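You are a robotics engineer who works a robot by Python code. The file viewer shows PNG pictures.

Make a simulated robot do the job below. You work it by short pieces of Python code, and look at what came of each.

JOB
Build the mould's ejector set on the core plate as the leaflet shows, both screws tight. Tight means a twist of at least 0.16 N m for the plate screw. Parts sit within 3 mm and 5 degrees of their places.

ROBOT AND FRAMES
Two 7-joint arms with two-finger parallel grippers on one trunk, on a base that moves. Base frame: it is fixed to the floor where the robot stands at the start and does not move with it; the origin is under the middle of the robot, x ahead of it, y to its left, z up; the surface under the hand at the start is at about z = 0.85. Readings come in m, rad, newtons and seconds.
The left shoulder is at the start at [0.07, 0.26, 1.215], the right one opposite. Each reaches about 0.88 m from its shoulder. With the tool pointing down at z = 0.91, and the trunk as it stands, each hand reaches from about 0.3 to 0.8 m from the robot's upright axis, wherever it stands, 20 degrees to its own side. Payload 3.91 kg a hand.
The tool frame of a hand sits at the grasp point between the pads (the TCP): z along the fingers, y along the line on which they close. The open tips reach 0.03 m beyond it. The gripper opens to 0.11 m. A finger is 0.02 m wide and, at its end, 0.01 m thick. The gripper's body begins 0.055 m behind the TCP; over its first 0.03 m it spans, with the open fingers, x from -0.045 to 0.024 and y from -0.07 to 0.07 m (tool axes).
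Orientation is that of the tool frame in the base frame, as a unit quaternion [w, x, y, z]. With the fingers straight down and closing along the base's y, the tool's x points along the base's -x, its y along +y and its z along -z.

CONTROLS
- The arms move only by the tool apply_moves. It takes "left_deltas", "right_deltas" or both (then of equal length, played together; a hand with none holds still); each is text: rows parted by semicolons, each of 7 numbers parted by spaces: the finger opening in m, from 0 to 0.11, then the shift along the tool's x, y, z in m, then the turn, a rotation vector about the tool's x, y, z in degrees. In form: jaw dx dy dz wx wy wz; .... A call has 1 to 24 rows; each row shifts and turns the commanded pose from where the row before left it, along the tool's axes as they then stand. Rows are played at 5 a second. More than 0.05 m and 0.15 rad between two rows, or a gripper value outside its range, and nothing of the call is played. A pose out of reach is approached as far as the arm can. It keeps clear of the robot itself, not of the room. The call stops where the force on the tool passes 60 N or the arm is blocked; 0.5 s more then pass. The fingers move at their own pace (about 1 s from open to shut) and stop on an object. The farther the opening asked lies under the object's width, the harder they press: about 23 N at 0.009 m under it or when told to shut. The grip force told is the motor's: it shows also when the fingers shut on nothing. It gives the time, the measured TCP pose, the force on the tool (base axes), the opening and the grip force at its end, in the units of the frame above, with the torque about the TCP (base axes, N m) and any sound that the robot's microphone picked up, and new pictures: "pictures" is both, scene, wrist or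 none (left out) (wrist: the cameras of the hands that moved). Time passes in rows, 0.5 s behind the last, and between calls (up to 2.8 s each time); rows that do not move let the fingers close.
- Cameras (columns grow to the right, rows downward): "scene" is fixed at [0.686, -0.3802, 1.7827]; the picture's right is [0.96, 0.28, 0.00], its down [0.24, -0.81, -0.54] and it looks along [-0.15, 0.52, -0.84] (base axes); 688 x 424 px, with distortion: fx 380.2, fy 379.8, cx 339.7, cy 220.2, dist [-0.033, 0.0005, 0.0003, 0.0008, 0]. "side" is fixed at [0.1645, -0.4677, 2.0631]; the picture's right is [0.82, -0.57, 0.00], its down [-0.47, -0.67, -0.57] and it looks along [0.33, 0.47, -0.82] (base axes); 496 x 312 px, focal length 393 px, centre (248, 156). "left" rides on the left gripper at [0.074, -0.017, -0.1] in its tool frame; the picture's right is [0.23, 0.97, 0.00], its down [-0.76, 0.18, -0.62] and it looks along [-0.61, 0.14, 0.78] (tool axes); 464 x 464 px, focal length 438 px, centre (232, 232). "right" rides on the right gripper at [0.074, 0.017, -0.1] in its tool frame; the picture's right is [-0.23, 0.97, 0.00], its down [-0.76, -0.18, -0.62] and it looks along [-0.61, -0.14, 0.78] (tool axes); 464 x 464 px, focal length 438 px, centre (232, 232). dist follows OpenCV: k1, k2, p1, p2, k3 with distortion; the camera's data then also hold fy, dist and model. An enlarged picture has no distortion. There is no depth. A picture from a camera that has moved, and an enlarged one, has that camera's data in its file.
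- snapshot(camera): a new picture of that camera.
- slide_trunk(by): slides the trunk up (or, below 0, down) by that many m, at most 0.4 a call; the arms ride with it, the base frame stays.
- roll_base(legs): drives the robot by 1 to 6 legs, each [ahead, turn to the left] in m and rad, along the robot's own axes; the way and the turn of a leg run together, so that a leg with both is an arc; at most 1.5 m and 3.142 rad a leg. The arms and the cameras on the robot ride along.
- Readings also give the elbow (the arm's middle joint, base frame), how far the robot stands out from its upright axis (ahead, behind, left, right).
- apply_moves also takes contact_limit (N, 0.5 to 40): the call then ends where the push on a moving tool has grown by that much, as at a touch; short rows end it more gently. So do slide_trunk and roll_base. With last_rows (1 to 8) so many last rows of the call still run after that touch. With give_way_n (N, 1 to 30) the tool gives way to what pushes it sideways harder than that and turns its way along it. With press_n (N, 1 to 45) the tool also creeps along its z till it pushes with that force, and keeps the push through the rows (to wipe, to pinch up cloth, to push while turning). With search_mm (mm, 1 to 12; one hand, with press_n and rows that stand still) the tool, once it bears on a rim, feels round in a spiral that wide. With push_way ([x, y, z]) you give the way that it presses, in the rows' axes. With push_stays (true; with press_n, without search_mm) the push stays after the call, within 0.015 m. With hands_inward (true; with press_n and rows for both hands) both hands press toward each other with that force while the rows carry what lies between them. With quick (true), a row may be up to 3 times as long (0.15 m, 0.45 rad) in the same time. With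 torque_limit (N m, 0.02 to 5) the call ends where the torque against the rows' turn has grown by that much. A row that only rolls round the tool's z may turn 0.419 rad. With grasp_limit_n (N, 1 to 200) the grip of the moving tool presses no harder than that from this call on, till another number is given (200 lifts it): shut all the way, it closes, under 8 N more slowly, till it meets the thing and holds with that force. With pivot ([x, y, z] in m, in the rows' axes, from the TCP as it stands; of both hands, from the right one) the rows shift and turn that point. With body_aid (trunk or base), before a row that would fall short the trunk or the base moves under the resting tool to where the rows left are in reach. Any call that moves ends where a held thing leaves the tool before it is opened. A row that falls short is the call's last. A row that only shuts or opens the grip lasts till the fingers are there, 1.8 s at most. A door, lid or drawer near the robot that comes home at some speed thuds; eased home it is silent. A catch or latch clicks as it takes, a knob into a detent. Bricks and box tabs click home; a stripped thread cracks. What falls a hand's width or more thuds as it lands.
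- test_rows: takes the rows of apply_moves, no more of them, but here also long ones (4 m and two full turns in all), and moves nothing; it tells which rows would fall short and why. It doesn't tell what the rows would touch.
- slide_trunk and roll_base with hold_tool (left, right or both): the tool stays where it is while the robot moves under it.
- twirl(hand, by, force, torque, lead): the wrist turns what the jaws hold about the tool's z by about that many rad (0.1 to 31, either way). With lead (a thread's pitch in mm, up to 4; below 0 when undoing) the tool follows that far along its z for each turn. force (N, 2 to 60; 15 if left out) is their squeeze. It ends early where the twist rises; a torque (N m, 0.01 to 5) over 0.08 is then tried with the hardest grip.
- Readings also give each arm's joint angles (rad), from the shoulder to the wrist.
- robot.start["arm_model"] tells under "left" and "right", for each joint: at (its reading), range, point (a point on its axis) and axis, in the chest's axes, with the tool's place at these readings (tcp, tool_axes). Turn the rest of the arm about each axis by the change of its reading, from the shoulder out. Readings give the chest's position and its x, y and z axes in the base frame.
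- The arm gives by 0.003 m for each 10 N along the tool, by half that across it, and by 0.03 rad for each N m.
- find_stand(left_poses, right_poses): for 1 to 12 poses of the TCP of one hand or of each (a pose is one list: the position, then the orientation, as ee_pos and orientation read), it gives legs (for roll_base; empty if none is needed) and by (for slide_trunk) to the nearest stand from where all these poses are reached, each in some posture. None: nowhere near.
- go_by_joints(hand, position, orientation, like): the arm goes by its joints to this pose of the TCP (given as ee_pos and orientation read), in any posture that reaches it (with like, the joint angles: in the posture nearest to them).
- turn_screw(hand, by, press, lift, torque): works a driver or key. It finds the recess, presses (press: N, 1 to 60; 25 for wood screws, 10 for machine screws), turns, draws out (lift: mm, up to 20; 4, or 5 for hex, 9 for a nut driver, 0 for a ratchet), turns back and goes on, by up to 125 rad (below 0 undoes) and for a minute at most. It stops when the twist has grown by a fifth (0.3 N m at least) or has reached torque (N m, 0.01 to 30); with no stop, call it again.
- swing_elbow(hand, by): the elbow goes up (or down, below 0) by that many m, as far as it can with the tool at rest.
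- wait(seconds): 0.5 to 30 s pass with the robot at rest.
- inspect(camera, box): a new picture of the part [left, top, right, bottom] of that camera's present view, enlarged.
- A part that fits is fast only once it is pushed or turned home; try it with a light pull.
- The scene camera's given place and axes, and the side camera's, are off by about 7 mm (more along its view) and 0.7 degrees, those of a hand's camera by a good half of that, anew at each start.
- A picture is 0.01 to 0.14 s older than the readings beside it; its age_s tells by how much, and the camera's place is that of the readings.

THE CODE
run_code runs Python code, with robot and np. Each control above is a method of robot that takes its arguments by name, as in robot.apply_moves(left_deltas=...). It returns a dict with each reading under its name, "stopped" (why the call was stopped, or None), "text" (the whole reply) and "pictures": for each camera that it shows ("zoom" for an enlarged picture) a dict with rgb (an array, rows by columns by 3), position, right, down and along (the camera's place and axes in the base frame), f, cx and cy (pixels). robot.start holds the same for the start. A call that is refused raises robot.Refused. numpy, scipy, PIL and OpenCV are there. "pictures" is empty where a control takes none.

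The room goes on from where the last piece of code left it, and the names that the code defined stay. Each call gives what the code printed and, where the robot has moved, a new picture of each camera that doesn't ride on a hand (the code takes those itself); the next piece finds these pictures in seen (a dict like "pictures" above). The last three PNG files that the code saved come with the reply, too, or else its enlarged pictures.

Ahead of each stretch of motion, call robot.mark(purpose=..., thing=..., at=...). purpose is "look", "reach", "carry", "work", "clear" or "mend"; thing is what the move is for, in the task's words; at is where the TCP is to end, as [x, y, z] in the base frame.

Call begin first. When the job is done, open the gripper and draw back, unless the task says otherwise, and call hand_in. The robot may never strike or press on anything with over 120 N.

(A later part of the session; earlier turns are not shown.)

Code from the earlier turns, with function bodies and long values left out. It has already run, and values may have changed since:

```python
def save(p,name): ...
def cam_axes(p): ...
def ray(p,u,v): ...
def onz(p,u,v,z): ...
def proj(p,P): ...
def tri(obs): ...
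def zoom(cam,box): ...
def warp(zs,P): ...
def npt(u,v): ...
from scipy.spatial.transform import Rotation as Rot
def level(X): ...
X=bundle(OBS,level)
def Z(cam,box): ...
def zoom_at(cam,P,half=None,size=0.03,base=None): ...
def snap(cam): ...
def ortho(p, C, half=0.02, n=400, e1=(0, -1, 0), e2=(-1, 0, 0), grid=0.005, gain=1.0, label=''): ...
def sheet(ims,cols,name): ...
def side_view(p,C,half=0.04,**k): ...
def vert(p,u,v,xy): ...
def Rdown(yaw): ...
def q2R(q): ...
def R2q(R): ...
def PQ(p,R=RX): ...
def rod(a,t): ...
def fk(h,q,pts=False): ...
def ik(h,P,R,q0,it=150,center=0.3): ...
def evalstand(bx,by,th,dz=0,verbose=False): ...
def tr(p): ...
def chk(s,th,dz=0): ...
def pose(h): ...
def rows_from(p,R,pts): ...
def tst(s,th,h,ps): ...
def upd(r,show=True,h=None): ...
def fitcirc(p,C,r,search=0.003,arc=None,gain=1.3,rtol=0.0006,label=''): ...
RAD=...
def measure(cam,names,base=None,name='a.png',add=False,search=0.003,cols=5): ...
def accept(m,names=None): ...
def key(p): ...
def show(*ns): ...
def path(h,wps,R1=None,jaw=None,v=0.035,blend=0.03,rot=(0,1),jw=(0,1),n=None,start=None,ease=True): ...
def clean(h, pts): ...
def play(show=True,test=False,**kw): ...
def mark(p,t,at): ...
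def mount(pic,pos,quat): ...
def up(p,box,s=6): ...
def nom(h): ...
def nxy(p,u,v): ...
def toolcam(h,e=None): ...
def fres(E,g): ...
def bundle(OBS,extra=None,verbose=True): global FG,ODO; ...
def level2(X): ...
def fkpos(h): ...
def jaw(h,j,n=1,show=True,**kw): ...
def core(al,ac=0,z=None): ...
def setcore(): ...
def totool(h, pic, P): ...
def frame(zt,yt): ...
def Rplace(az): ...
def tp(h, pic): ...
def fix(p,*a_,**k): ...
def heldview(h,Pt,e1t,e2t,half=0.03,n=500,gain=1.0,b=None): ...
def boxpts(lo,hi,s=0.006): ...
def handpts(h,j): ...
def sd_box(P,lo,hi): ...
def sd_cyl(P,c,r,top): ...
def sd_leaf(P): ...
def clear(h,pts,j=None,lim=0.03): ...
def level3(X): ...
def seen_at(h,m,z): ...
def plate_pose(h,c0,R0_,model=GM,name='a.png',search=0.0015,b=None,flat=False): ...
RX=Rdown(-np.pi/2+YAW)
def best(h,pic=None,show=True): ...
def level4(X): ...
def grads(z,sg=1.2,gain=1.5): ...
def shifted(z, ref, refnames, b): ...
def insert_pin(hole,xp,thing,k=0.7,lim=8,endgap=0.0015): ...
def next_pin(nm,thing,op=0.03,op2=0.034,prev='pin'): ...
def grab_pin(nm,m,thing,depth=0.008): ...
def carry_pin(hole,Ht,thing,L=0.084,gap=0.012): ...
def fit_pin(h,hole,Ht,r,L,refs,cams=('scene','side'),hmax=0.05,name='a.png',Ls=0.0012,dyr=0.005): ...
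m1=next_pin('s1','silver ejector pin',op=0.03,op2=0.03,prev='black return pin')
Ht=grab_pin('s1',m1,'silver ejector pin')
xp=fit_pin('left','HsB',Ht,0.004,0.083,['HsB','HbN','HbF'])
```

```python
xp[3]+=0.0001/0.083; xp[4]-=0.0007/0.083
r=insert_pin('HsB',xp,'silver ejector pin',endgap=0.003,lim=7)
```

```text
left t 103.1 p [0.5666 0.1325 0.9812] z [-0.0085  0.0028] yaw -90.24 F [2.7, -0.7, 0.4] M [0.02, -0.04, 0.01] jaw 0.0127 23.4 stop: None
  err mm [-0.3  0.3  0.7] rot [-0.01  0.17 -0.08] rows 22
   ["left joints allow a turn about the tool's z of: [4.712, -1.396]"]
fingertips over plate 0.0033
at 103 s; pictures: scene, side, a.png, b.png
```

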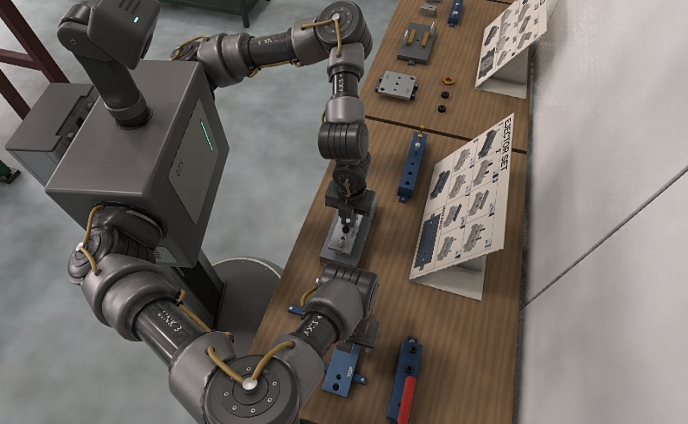

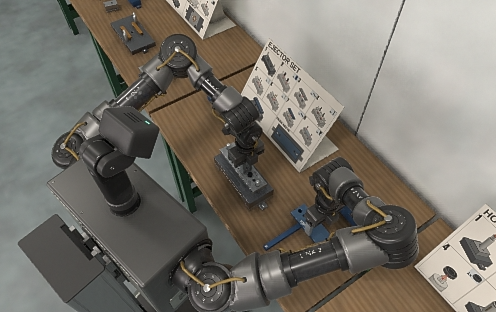

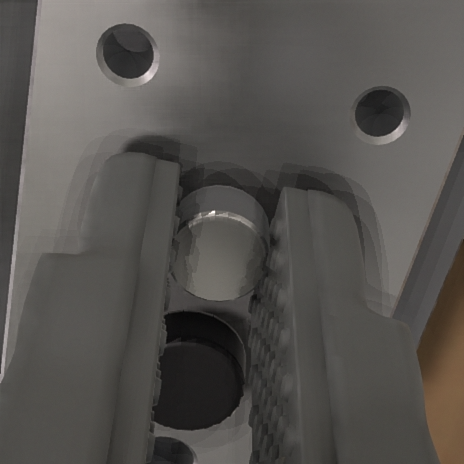

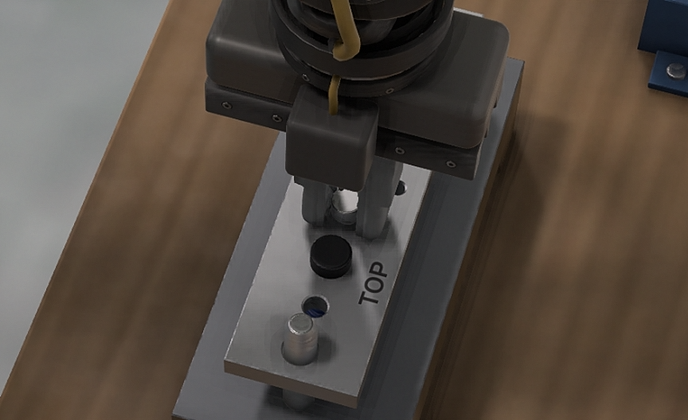

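```python
m1=next_pin('s2','silver ejector pin',op=0.028,op2=0.028,prev='silver ejector pin')
```

```text
left t 103.6 p [0.5647 0.1332 0.9807] z [-0.0099  0.0043] yaw -90.49 F [0.4, -0.9, 0.3] M [0.01, -0.01, -0.02] jaw 0.0278 0.0 stop: None
left t 106.9 p [0.6908 0.4722 0.9863] z [0.0043 0.0014] yaw -90.81 F [-0.4, -0.2, -0.4] M [-0.01, 0.0, 0.02] jaw 0.0278 0.0 stop: None
  err mm [-0.4  0.   1.3] rot [ 0.08 -0.24 -0.13] rows 14
   ["left joints allow a turn about the tool's z of: [3.665, -2.618]"]
ee [0.6908 0.4722 0.9863] cam [0.6926 0.4728 0.9859] fk [0.6909 0.4718 0.9874]
at 107 s; pictures: scene, side, b.png, a.png, c.png
```

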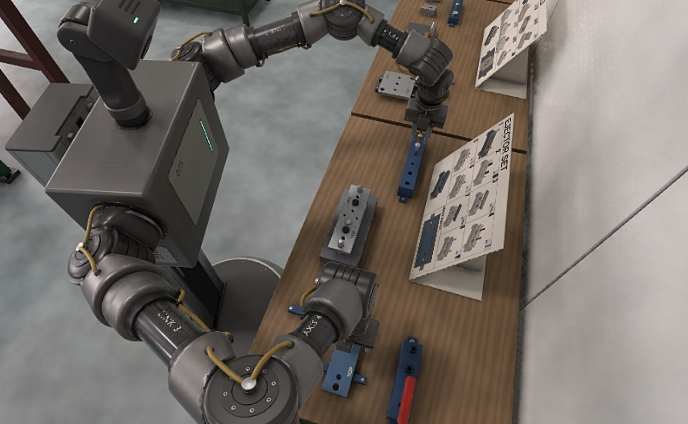

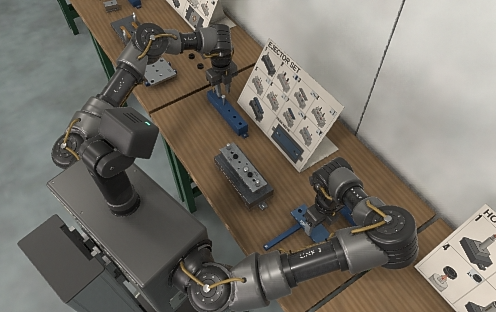

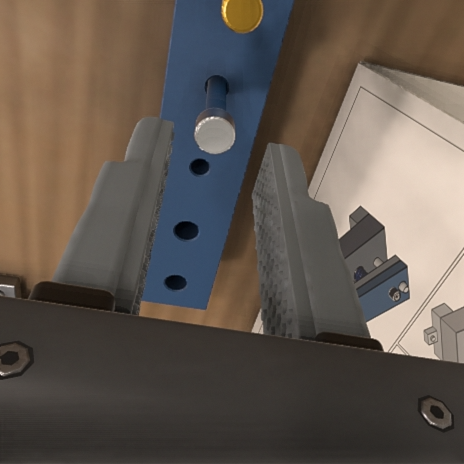

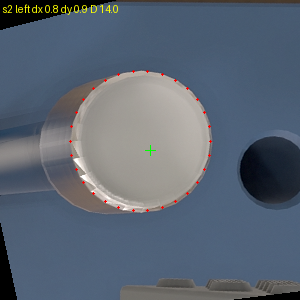

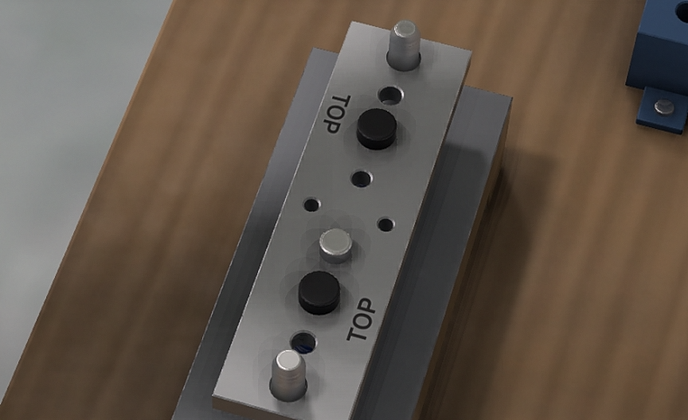

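```python
Ht=grab_pin('s2',m1,'silver ejector pin')
r=carry_pin('HsA',Ht,'silver ejector pin',gap=0.014); best('left')
xp=fit_pin('left','HsA',Ht,0.004,0.0838,['HsA','HbN','HbF'])
```

```text
left t 108.1 p [0.6914 0.4729 0.9614] z [-0.0014  0.0014] yaw -90.65 F [-0.4, -0.1, 0.1] M [-0.01, 0.04, -0.01] jaw 0.0278 0.0 stop: None
  err mm [ 1.1  0.5 -0.3] rot [0.08 0.08 0.03] rows 4
   ["left joints allow a turn about the tool's z of: [3.665, -2.618]"]
left t 108.9 p [0.6914 0.473  0.9614] z [-0.0014  0.0014] yaw -90.65 F [-0.2, 0.2, -0.2] M [0.0, 0.0, -0.02] jaw 0.0127 23.2 stop: None
head top in tool [-0.6  0.2 21.5]
tip clearance to post 0.0413
left t 113.2 p [0.5685 0.1749 1.0671] z [-0.     -0.0057] yaw -90.57 F [0.0, 0.1, -0.9] M [0.01, 0.0, 0.0] jaw 0.0127 22.8 stop: None
  err mm [ 0.3 -0.2  0.5] rot [-0.32  0.    0.12] rows 19
   ["left joints allow a turn about the tool's z of: [4.712, -1.571]"]
ee [0.5685 0.1749 1.0671] cam [0.5688 0.1762 1.0667] fk [0.5684 0.1753 1.068 ]
left ref shifts [[-1.3, -0.4], [-1.3, -0.4], [-1.3, -0.4]]
tip-hole mm [ 0.73  0.8  14.69] lean deg [0.81 1.01] L 0.0837 head res [-0.2  1.2] tool lean [-0.14  0.47]
at 113 s; pictures: scene, side, c.png, a.png
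```

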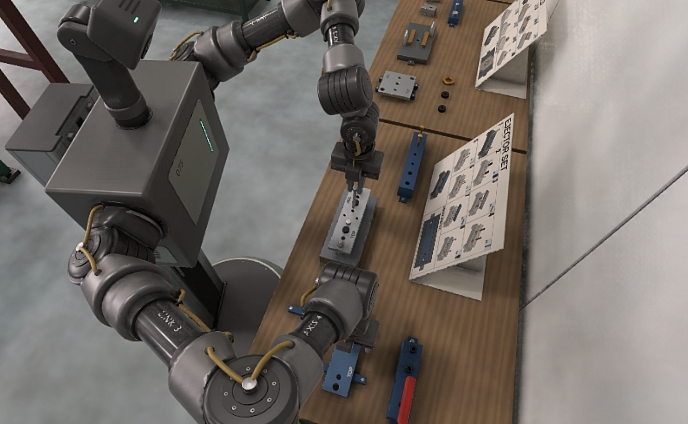

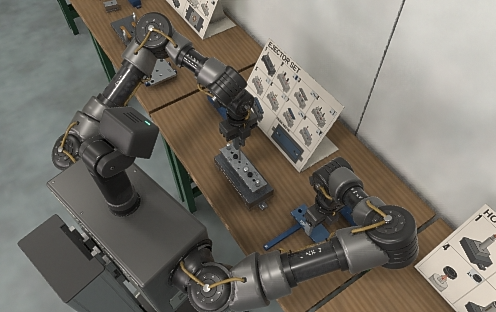

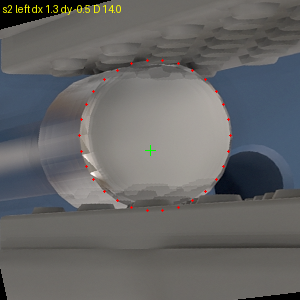

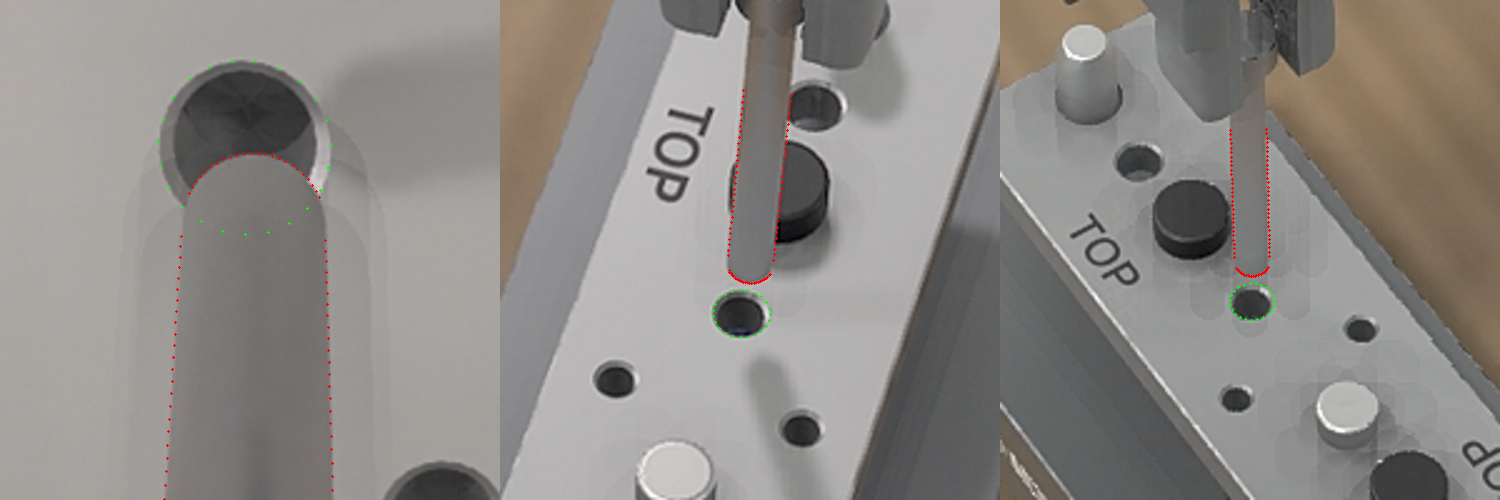

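```python
xp[0]+=0.00015; xp[4]-=0.0007/0.083
r=insert_pin('HsA',xp,'silver ejector pin',endgap=0.003,lim=7)
```

```text
left t 118.2 p [0.5664 0.1729 0.982 ] z [ 0.0113 -0.    ] yaw -90.49 F [2.7, 1.4, 0.2] M [0.03, -0.01, -0.01] jaw 0.0127 22.9 stop: None
  err mm [-0.2 -0.5  1.7] rot [-0.05 -0.08  0.08] rows 21
   ["left joints allow a turn about the tool's z of: [4.712, -1.571]"]
fingertips over plate 0.0035
at 118 s; pictures: scene, side, a.png, b.png
```

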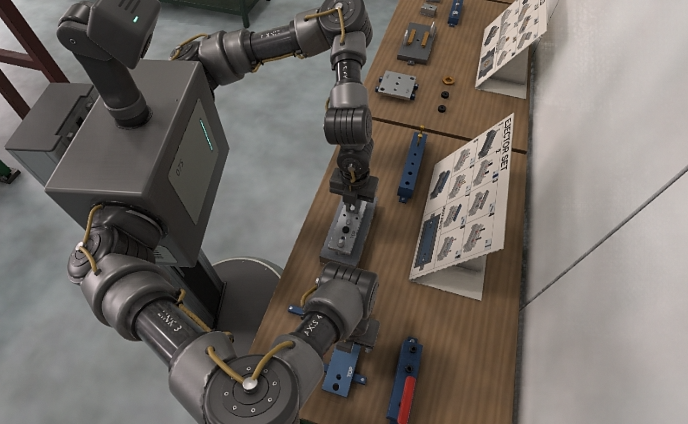

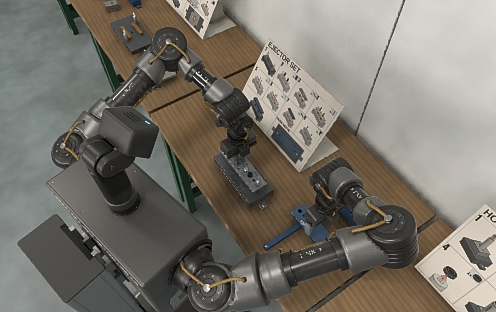

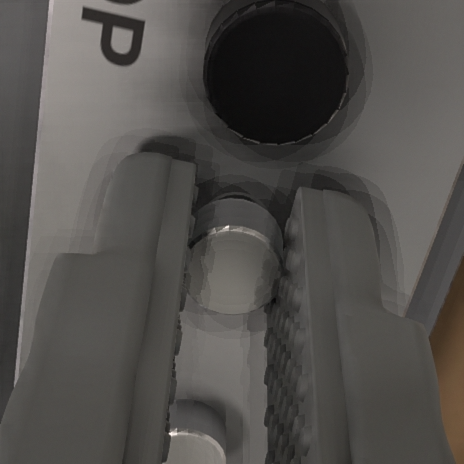

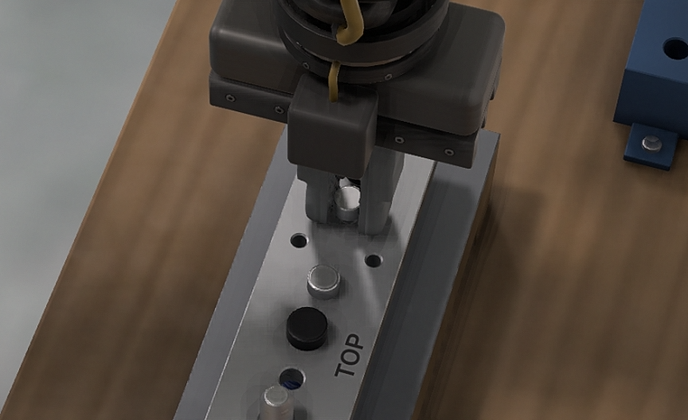

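```python
m1=next_pin('b1','brass ejector pin',op=0.026,op2=0.026,prev='silver ejector pin')
```

```text
left t 118.9 p [0.5666 0.1727 0.9818] z [ 0.0113 -0.    ] yaw -90.49 F [0.0, 0.0, 0.4] M [0.0, -0.02, 0.01] jaw 0.0259 0.1 stop: None
left t 122.2 p [0.6939 0.5126 0.9837] z [-0.0028  0.    ] yaw -90.81 F [0.4, 0.0, -0.1] M [0.02, 0.0, 0.03] jaw 0.0259 0.0 stop: None
  err mm [ 2.2  0.6 -1.3] rot [ 0.    0.16 -0.13] rows 14
   ["left joints allow a turn about the tool's z of: [3.491, -2.793]"]
ee [0.6939 0.5126 0.9837] cam [0.6924 0.5124 0.9828] fk [0.6927 0.5128 0.9844]
at 122 s; pictures: scene, side, b.png, a.png, c.png
```

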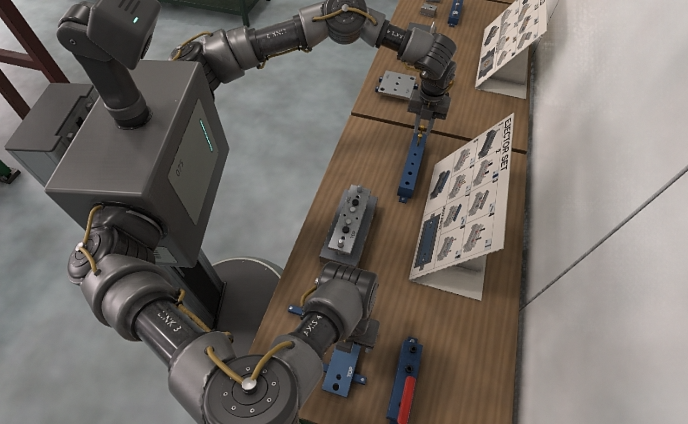

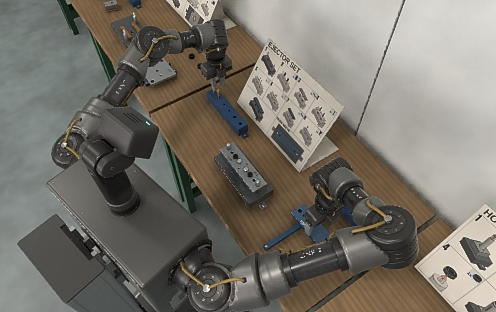

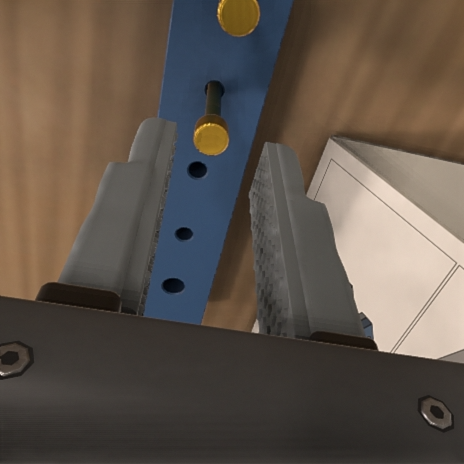

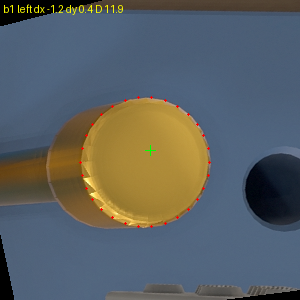

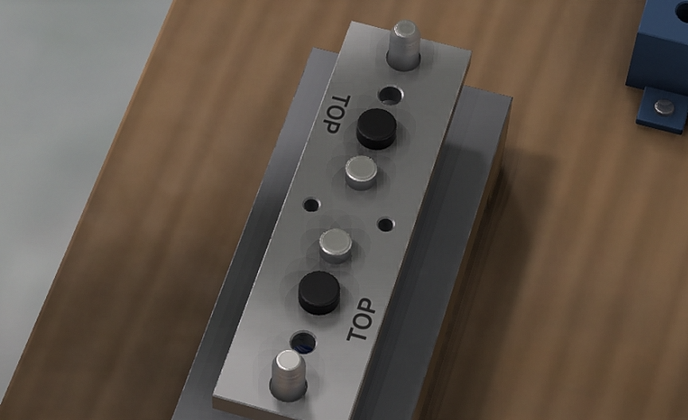

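```python
def refresh(names):
    S_=snap('scene'); D_=snap('side'); ma=measure('scene',names,S_,None,search=0.0015); mb=measure('side',names,D_,None,search=0.0015)
    for n in names:
        d=(ma[n][3]+mb[n][3])/2-X[n]; print(n,np.round((ma[n][3]-X[n])*1e3,1),np.round((mb[n][3]-X[n])*1e3,1)); X[n]=X[n]+d
refresh(['HbN','HbF'])
Ht=grab_pin('b1',m1,'brass ejector pin')
r=carry_pin('HbN',Ht,'brass ejector pin',gap=0.014); best('left')
xp=fit_pin('left','HbN',Ht,0.003,0.0838,['HbN','HbF'])
```

```text
HbN [-0.2  0.3  0. ] [-0.2  0.2  0. ]
HbF [-0.3  0.1  0. ] [-0.4  0.2  0. ]
left t 123.3 p [0.6921 0.5106 0.9629] z [-0.0028  0.    ] yaw -90.81 F [-0.2, -0.3, 0.7] M [-0.04, -0.02, 0.0] jaw 0.0259 0.0 stop: None
  err mm [ 0.2 -1.5  1.4] rot [ 0.    0.16 -0.13] rows 4
   ["left joints allow a turn about the tool's z of: [3.491, -2.793]"]
left t 124.1 p [0.6923 0.5107 0.9627] z [-0.0028  0.    ] yaw -90.81 F [-0.5, 0.4, -0.2] M [-0.02, -0.01, -0.01] jaw 0.0109 23.5 stop: None
head top in tool [-0.3  0.2 22.8]
tip clearance to post 0.0302
left t 129.2 p [0.5501 0.1551 1.0659] z [0.0014 0.0014] yaw -90.65 F [0.4, -0.5, -0.6] M [0.0, 0.0, -0.01] jaw 0.0109 23.4 stop: None
  err mm [-0.6 -0.  -2. ] rot [ 0.08 -0.08  0.03] rows 22
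   ["left joints allow a turn about the tool's z of: [4.712, -1.396]"]
ee [0.5501 0.1551 1.0659] cam [0.5494 0.1548 1.0638] fk [0.5479 0.1538 1.0652]
left ref shifts [[-1.0, -0.5]]
tip-hole mm [-0.55  1.72 11.52] lean deg [ 0.21 -0.37] L 0.0824 head res [-0.2  1.1] tool lean [-0.11 -0.04]
at 129 s; pictures: scene, side, c.png, a.png
```

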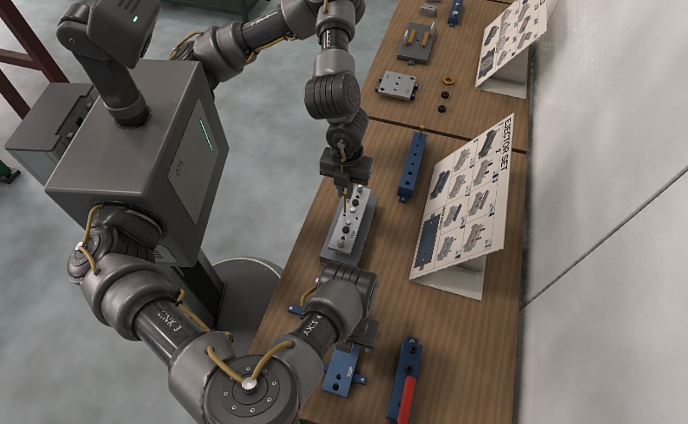

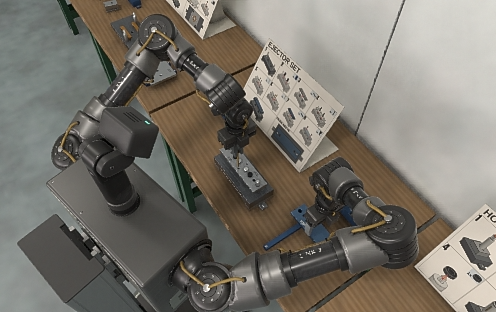

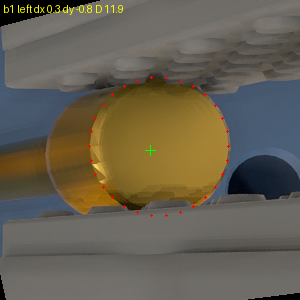

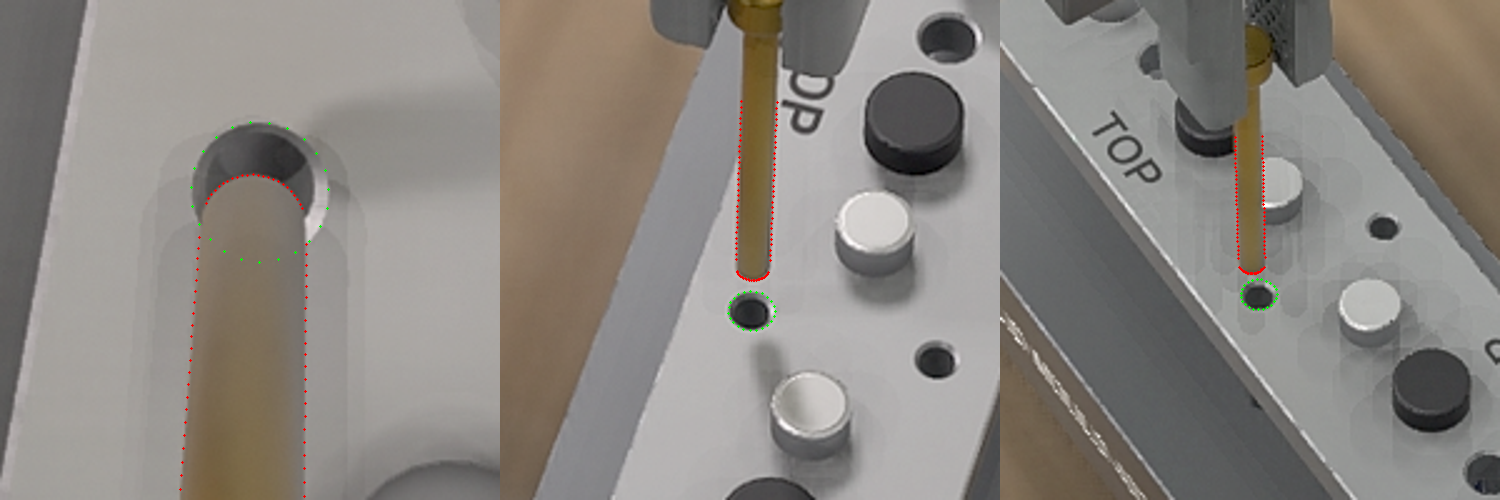

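```python
xp[0]-=0.0002; xp[1]-=0.0002; xp[4]-=0.0007/0.083
r=insert_pin('HbN',xp,'brass ejector pin',endgap=0.0035,lim=6)
```

```text
left t 134.0 p [0.5514 0.1541 0.9822] z [ 0.0028 -0.0085] yaw -90.49 F [-0.9, -1.6, -0.4] M [-0.06, 0.07, 0.04] jaw 0.0109 22.8 stop: None
  err mm [ 0.8 -0.6  0.5] rot [0.03 0.07 0.16] rows 21
   ["left joints allow a turn about the tool's z of: [4.712, -1.396]"]
fingertips over plate 0.0045
at 134 s; pictures: scene, side, a.png, b.png
```

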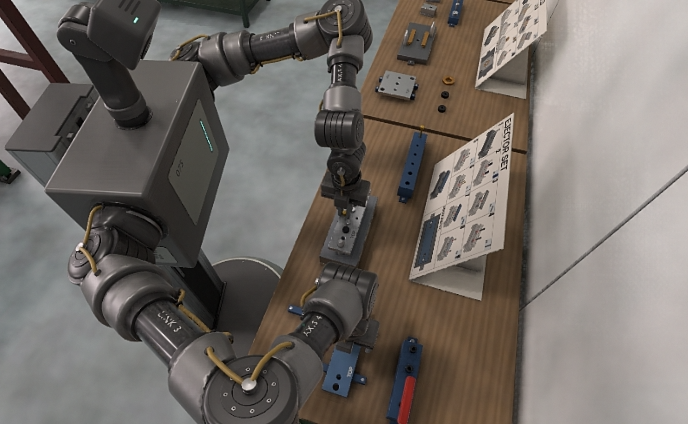

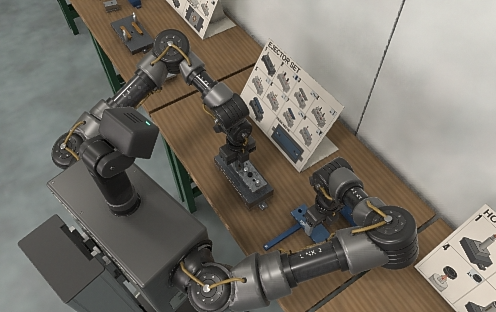

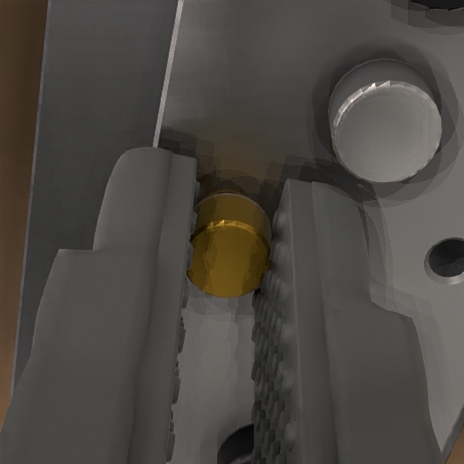

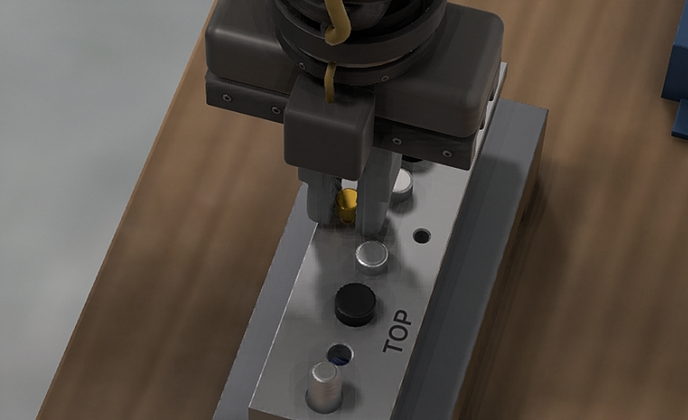

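```python
m1=next_pin('b2','brass ejector pin',op=0.02,op2=0.026,prev='brass ejector pin')
```

```text
left t 134.5 p [0.5507 0.1561 0.9815] z [ 0.0042 -0.0099] yaw -90.49 F [0.4, 0.2, -0.6] M [0.01, 0.03, 0.01] jaw 0.0198 0.1 stop: None
left t 137.9 p [0.6916 0.552  0.9857] z [ 0.0085 -0.    ] yaw -90.65 F [0.2, 1.2, -0.1] M [-0.02, 0.04, -0.02] jaw 0.0255 0.0 stop: None
  err mm [-0.4  0.   0.7] rot [-0.   -0.49  0.03] rows 15
   ["left joints allow a turn about the tool's z of: [3.316, -2.967]"]
ee [0.6916 0.552  0.9857] cam [0.6916 0.5522 0.9842] fk [0.6909 0.5522 0.9856]
at 138 s; pictures: scene, side, b.png, a.png, c.png
```

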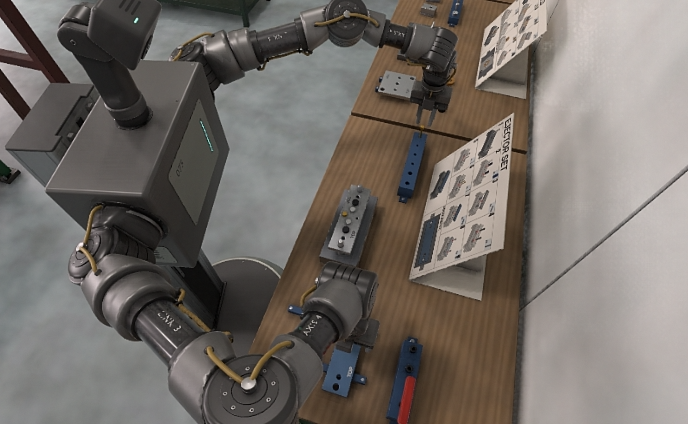

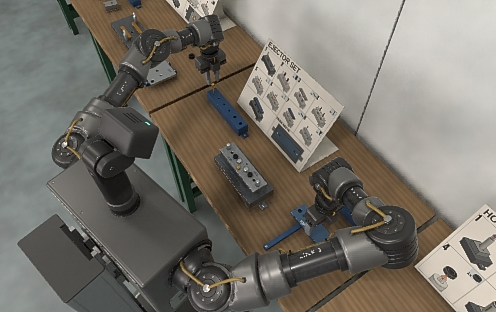

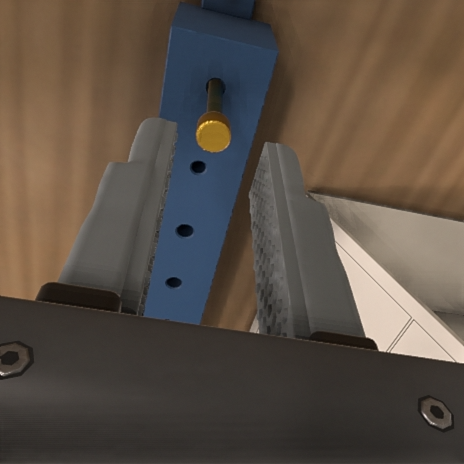

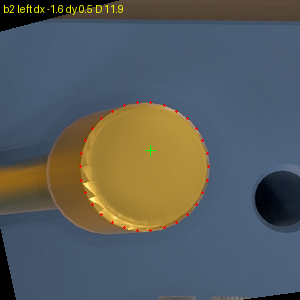

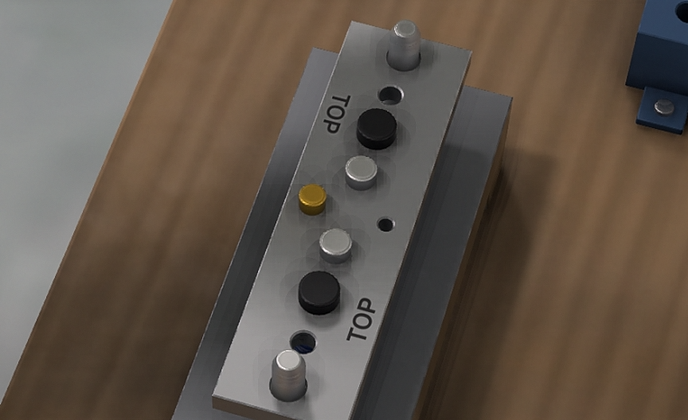

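```python
refresh(['HbF'])
Ht=grab_pin('b2',m1,'brass ejector pin')
r=carry_pin('HbF',Ht,'brass ejector pin',gap=0.015); best('left')
xp=fit_pin('left','HbF',Ht,0.003,0.083,['HbF'])
```

```text
HbF [0.1 0.  0. ] [0.  0.1 0. ]
left t 139.1 p [0.6909 0.5518 0.961 ] z [-0.0029 -0.0056] yaw -90.65 F [0.3, -1.1, 0.0] M [0.0, 0.0, -0.02] jaw 0.0255 0.0 stop: None
  err mm [ 0.1 -0.  -0.5] rot [-0.32  0.16  0.03] rows 4
   ["left joints allow a turn about the tool's z of: [3.316, -3.142]"]
left t 140.0 p [0.6913 0.5517 0.9623] z [-0.0056  0.0057] yaw -90.65 F [0.9, 0.1, 0.0] M [0.01, 0.06, 0.0] jaw 0.0109 22.6 stop: None
head top in tool [ 0.5  0.2 22.2]
tip clearance to post 0.0555
left t 145.1 p [0.5839 0.1533 1.0709] z [ 0.0028 -0.0113] yaw -90.57 F [-0.2, 0.0, 0.6] M [-0.01, -0.02, 0.01] jaw 0.0109 23.1 stop: None
  err mm [-0.9 -0.6  2.6] rot [-0.65 -0.16  0.12] rows 23
   ["left joints allow a turn about the tool's z of: [4.712, -1.571]"]
ee [0.5839 0.1533 1.0709] cam [0.5847 0.1538 1.0713] fk [0.5834 0.1529 1.0698]
left ref shifts [[-0.8, -0.9]]
tip-hole mm [ 0.92  0.74 17.83] lean deg [-0.22  0.66] L 0.0839 head res [-0.2  0.8] tool lean [-0.14  0.46]
at 145 s; pictures: scene, side, c.png, a.png
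```

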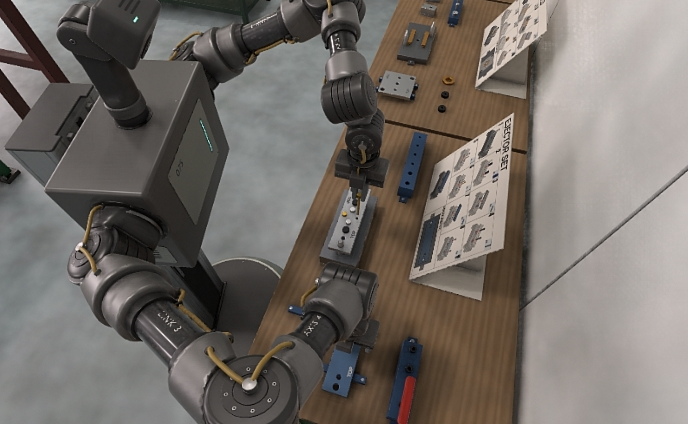

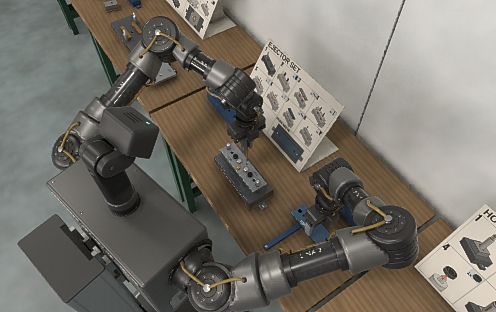

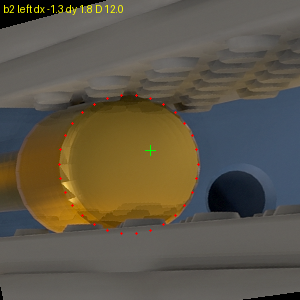

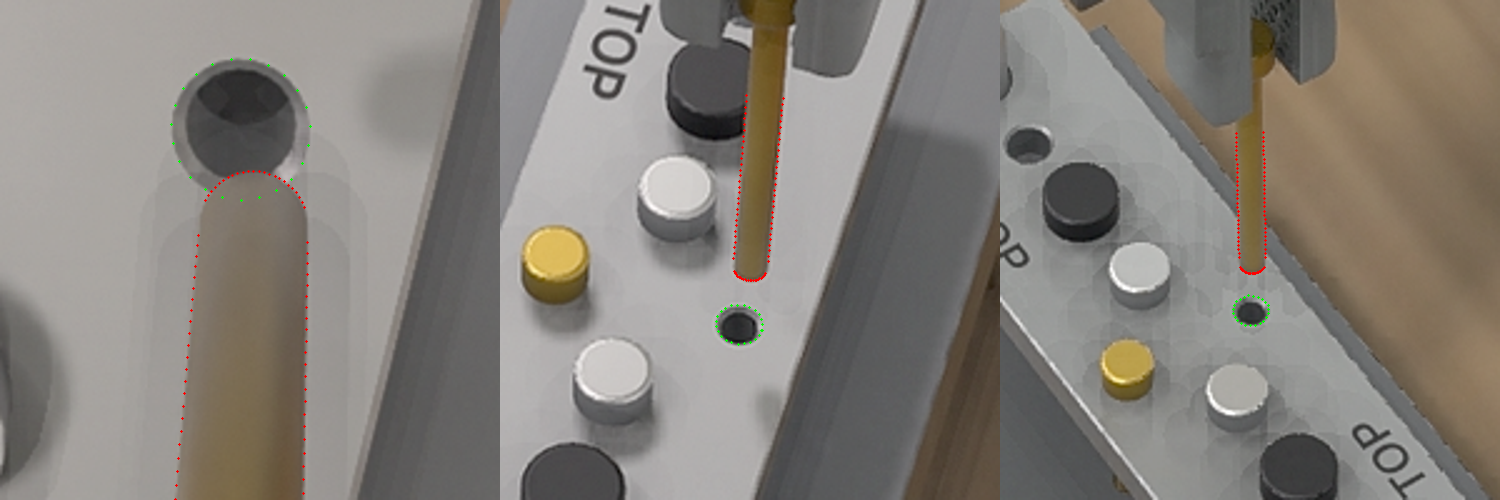

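```python
xp[0]-=0.0001; xp[4]-=0.0005/0.083
r=insert_pin('HbF',xp,'brass ejector pin',endgap=0.0035,lim=6)
```

```text
left t 149.9 p [0.5831 0.1522 0.9806] z [-0.0014 -0.0014] yaw -90.65 F [-0.2, 0.5, -0.1] M [0.04, 0.0, 0.03] jaw 0.0109 22.8 stop: None
  err mm [-0.3  0.1  0.1] rot [ 0.34  0.09 -0.08] rows 21
   ["left joints allow a turn about the tool's z of: [4.712, -1.571]"]
fingertips over plate 0.003
at 150 s; pictures: scene, side, a.png, b.png
```

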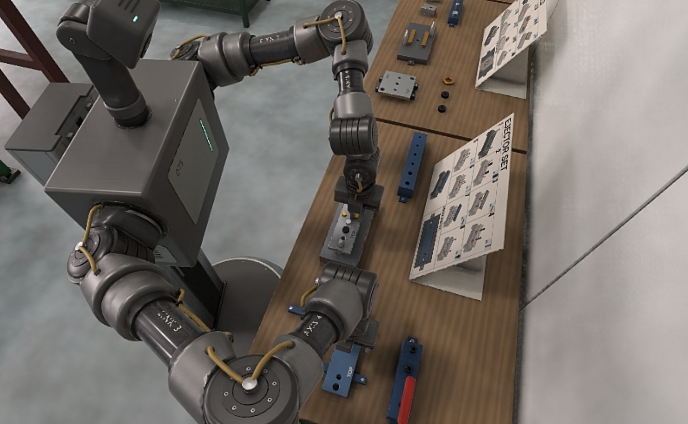

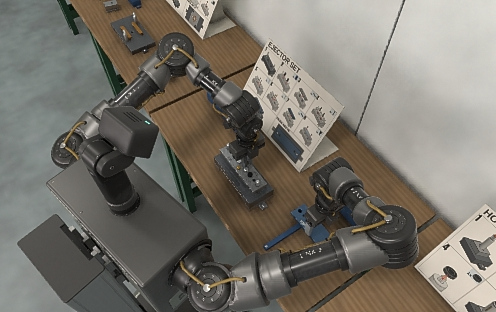

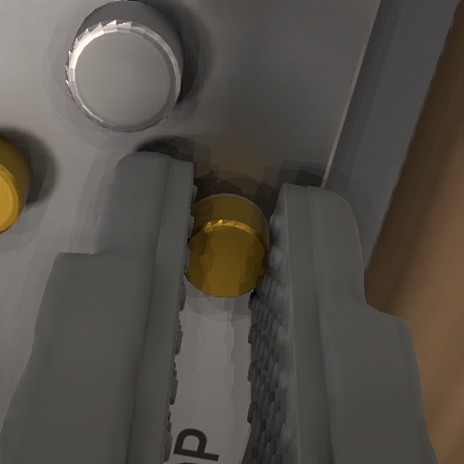

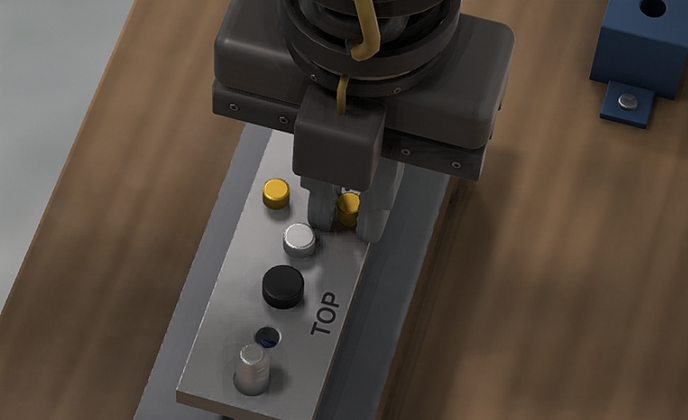

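```python
p,R=pose('left')
mark('clear','brass ejector pin',p+[0,0,0.05])
r=jaw('left',0.02)
R16=snap('right'); RAD.update(u2=.0081,us2=.006,us1=.006,u1=.0081); best('right',R16)
m1=measure('right',['u2','us2'],R16,'a.png',search=0.003)
zz=Z('right',(170,200,350,330)); save(zz,'b.png')
Rpark=Rot.from_euler('z',np.radians(8))*Rot.from_euler('x',np.radians(-30))*RX
print(np.round(Rpark.as_matrix(),2))
Ppark=np.array([0.53,0.45,1.06])
ptsL=path('left',[p+[0,0,0.07],Ppark],Rpark,0.11,v=0.04,blend=0.03,rot=(0.25,1),jw=(0.2,0.9))
clear('left',ptsL); play(left=ptsL,test=True)
t_,A_=toolcam('left'); cam=dict(position=Ppark+Rpark.apply(t_),f=438.,cx=232,cy=232); cam['right'],cam['down'],cam['along']=Rpark.apply(A_)
print(proj(cam,[core(.068,0,.97),core(-.068,0,.97),core(0,0,.9)]))
```

```text
left t 150.7 p [0.5834 0.152  0.9803] z [-0.0014 -0.0014] yaw -90.65 F [-0.1, 0.2, 0.5] M [-0.02, 0.02, -0.04] jaw 0.0198 0.0 stop: None
ee [ 0.6488 -0.1559  0.9556] cam [ 0.6489 -0.1574  0.9563] fk [ 0.6482 -0.1579  0.9569]
[[-0.11  0.99  0.07]
 [ 0.86  0.13 -0.5 ]
 [-0.5   0.01 -0.87]]
clear mm {}
12 every row is in reach
[[192.26745577 226.47140769]
 [161.01147878 267.75533403]
 [184.93919801 186.01433561]]
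at 151 s; pictures: scene, side, a.png, b.png
```

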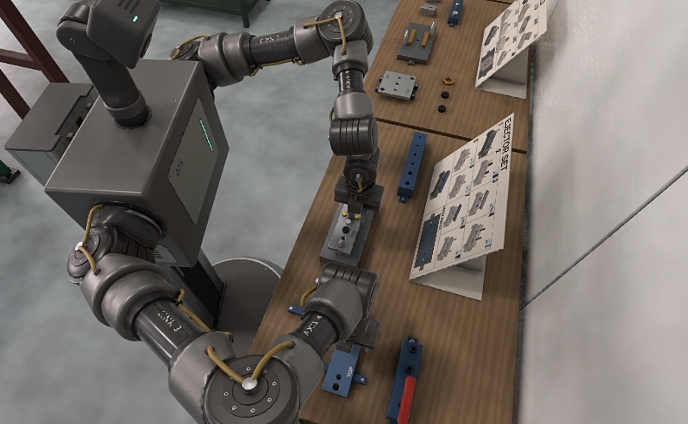

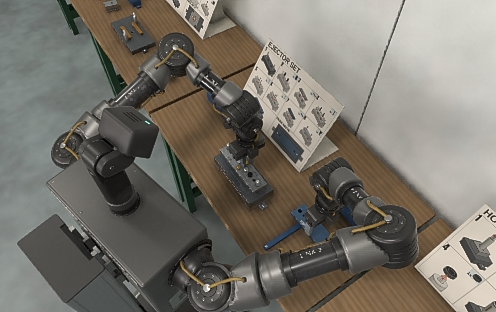

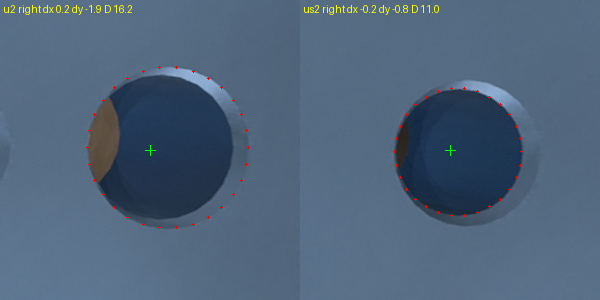

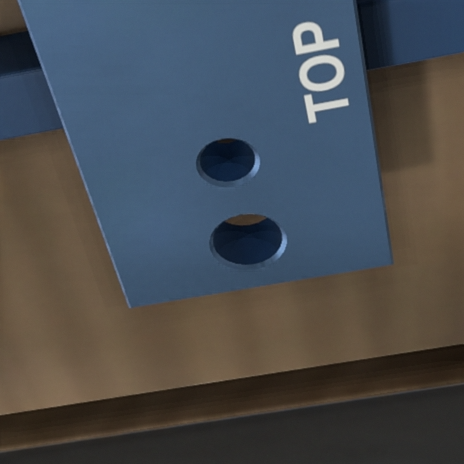

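```python
accept(m1,['u2'])
pR,RR=pose('right'); pb=best('right',R16,False)
UC=(X['u1']+X['u2'])/2; print(UC)
T=UC+(pR-pb); T[2]=0.8795-0.012+0.030+(pR-pb)[2]
ptsR=path('right',[[T[0],T[1],0.93],T],RX,n=12)
mark('reach','blue ejector plate',T)
r=play(left=ptsL,right=ptsR)
R17=snap('right'); L5=snap('left'); sheet([R17['rgb'],L5['rgb']],2,'a.png'); best('right',R17)
save(zoom_at('scene',core(0,0,0.947),size=0.09),'c.png')
save(zoom_at('left',core(0,0,0.94),size=0.06,base=L5),'b.png')
```

```text
[ 0.6490924  -0.15707202  0.87855242]
left t 153.7 p [0.5317 0.4505 1.0593] z [ 0.0674 -0.499 ] yaw -82.76 F [0.1, -1.2, -0.3] M [0.0, -0.01, 0.02] jaw 0.1101 0.2 stop: None
right t 153.7 p [ 0.6467 -0.1569  0.8986] z [0.0014 0.0014] yaw -91.13 F [-0.3, -0.6, -0.9] M [0.01, 0.01, 0.02] jaw 0.0819 0.1 stop: None
  err mm [ 1.7  0.5 -0.7] rot [-0.25  0.11 -0.05] rows 12
  err mm [-2.3 -0.6  1.5] rot [ 0.08 -0.08 -0.45] rows 12
   ["left joints allow a turn about the tool's z of: [3.84, -2.269]", "right joints allow a turn about the tool's z of: [4.712, -1.396]"]
ee [ 0.6467 -0.1569  0.8986] cam [ 0.6489 -0.1569  0.8992] fk [ 0.6482 -0.1586  0.8986]
at 154 s; pictures: scene, side, a.png, c.png, b.png
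```

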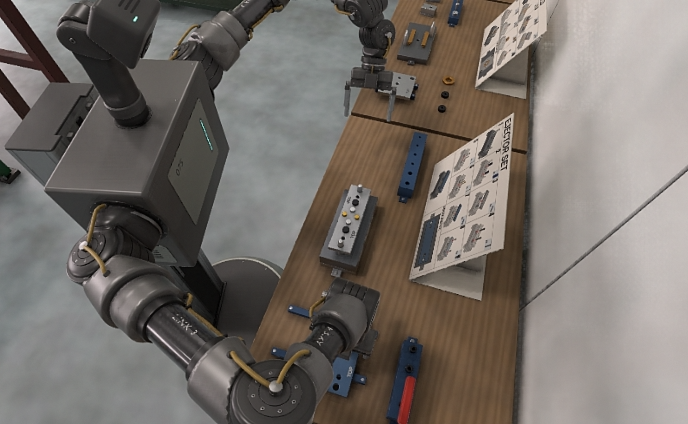

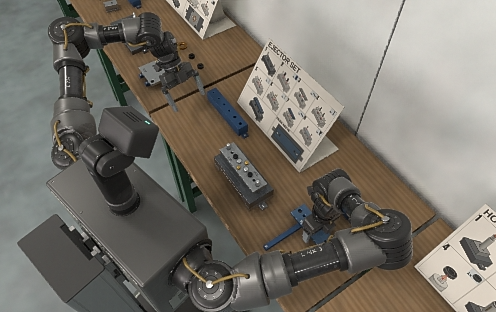

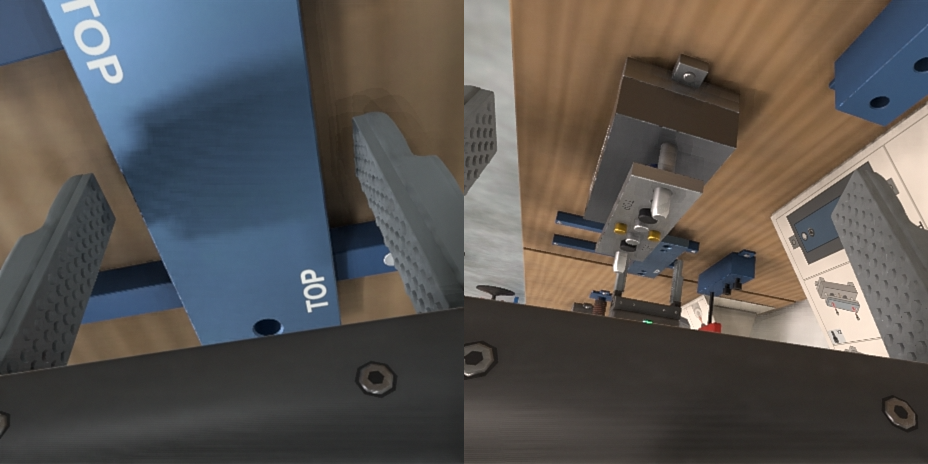

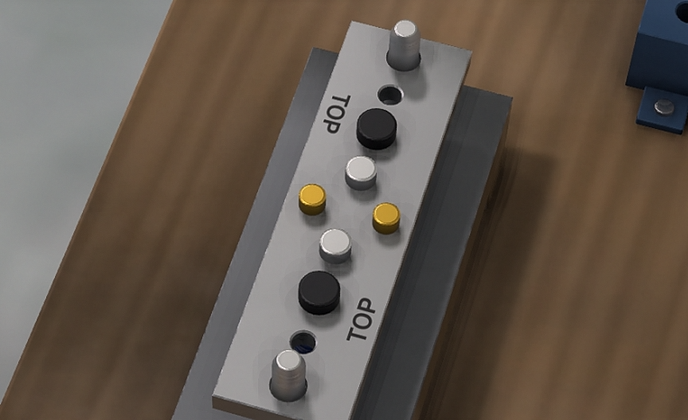

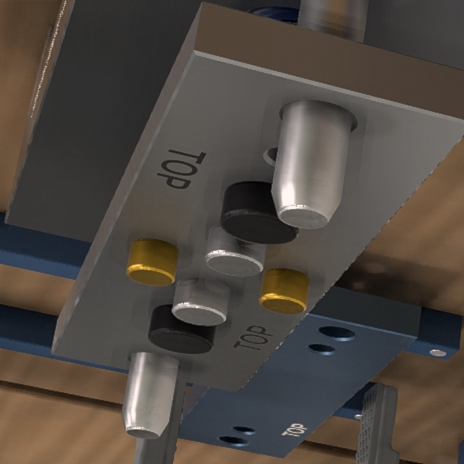

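```python
r=jaw('right',0.0)
p,R=pose('right')
va=snap('right')
CC=core(0); mark('carry','blue ejector plate',[CC[0],CC[1],0.98])
r=play(right=path('right',[p+[0,0,0.03]],v=0.01))
vb=snap('right'); sheet([va['rgb'],vb['rgb']],2,'a.png'); best('right',vb)
save(zoom_at('left',UC+[0,0,0.03],size=0.07),'b.png')
save(zoom_at('scene',UC+[0,-0.07,0.03],size=0.06),'c.png')
```

```text
right t 155.2 p [ 0.6472 -0.1568  0.8985] z [-0.0014  0.0014] yaw -90.89 F [-0.2, 0.4, -0.2] M [0.0, 0.01, -0.03] jaw 0.0576 23.1 stop: None
right t 157.3 p [ 0.6479 -0.155   0.9274] z [-0.0014  0.0014] yaw -90.89 F [0.1, 0.3, -11.6] M [0.02, -0.03, -0.02] jaw 0.0577 23.1 stop: None
  err mm [ 0.7  1.8 -1.1] rot [0. 0. 0.] rows 5
   ["right joints allow a turn about the tool's z of: [4.538, -1.396]"]
ee [ 0.6479 -0.155   0.9274] cam [ 0.649  -0.1561  0.9284] fk [ 0.6484 -0.1566  0.9271]
at 157 s; pictures: scene, side, a.png, b.png, c.png
```

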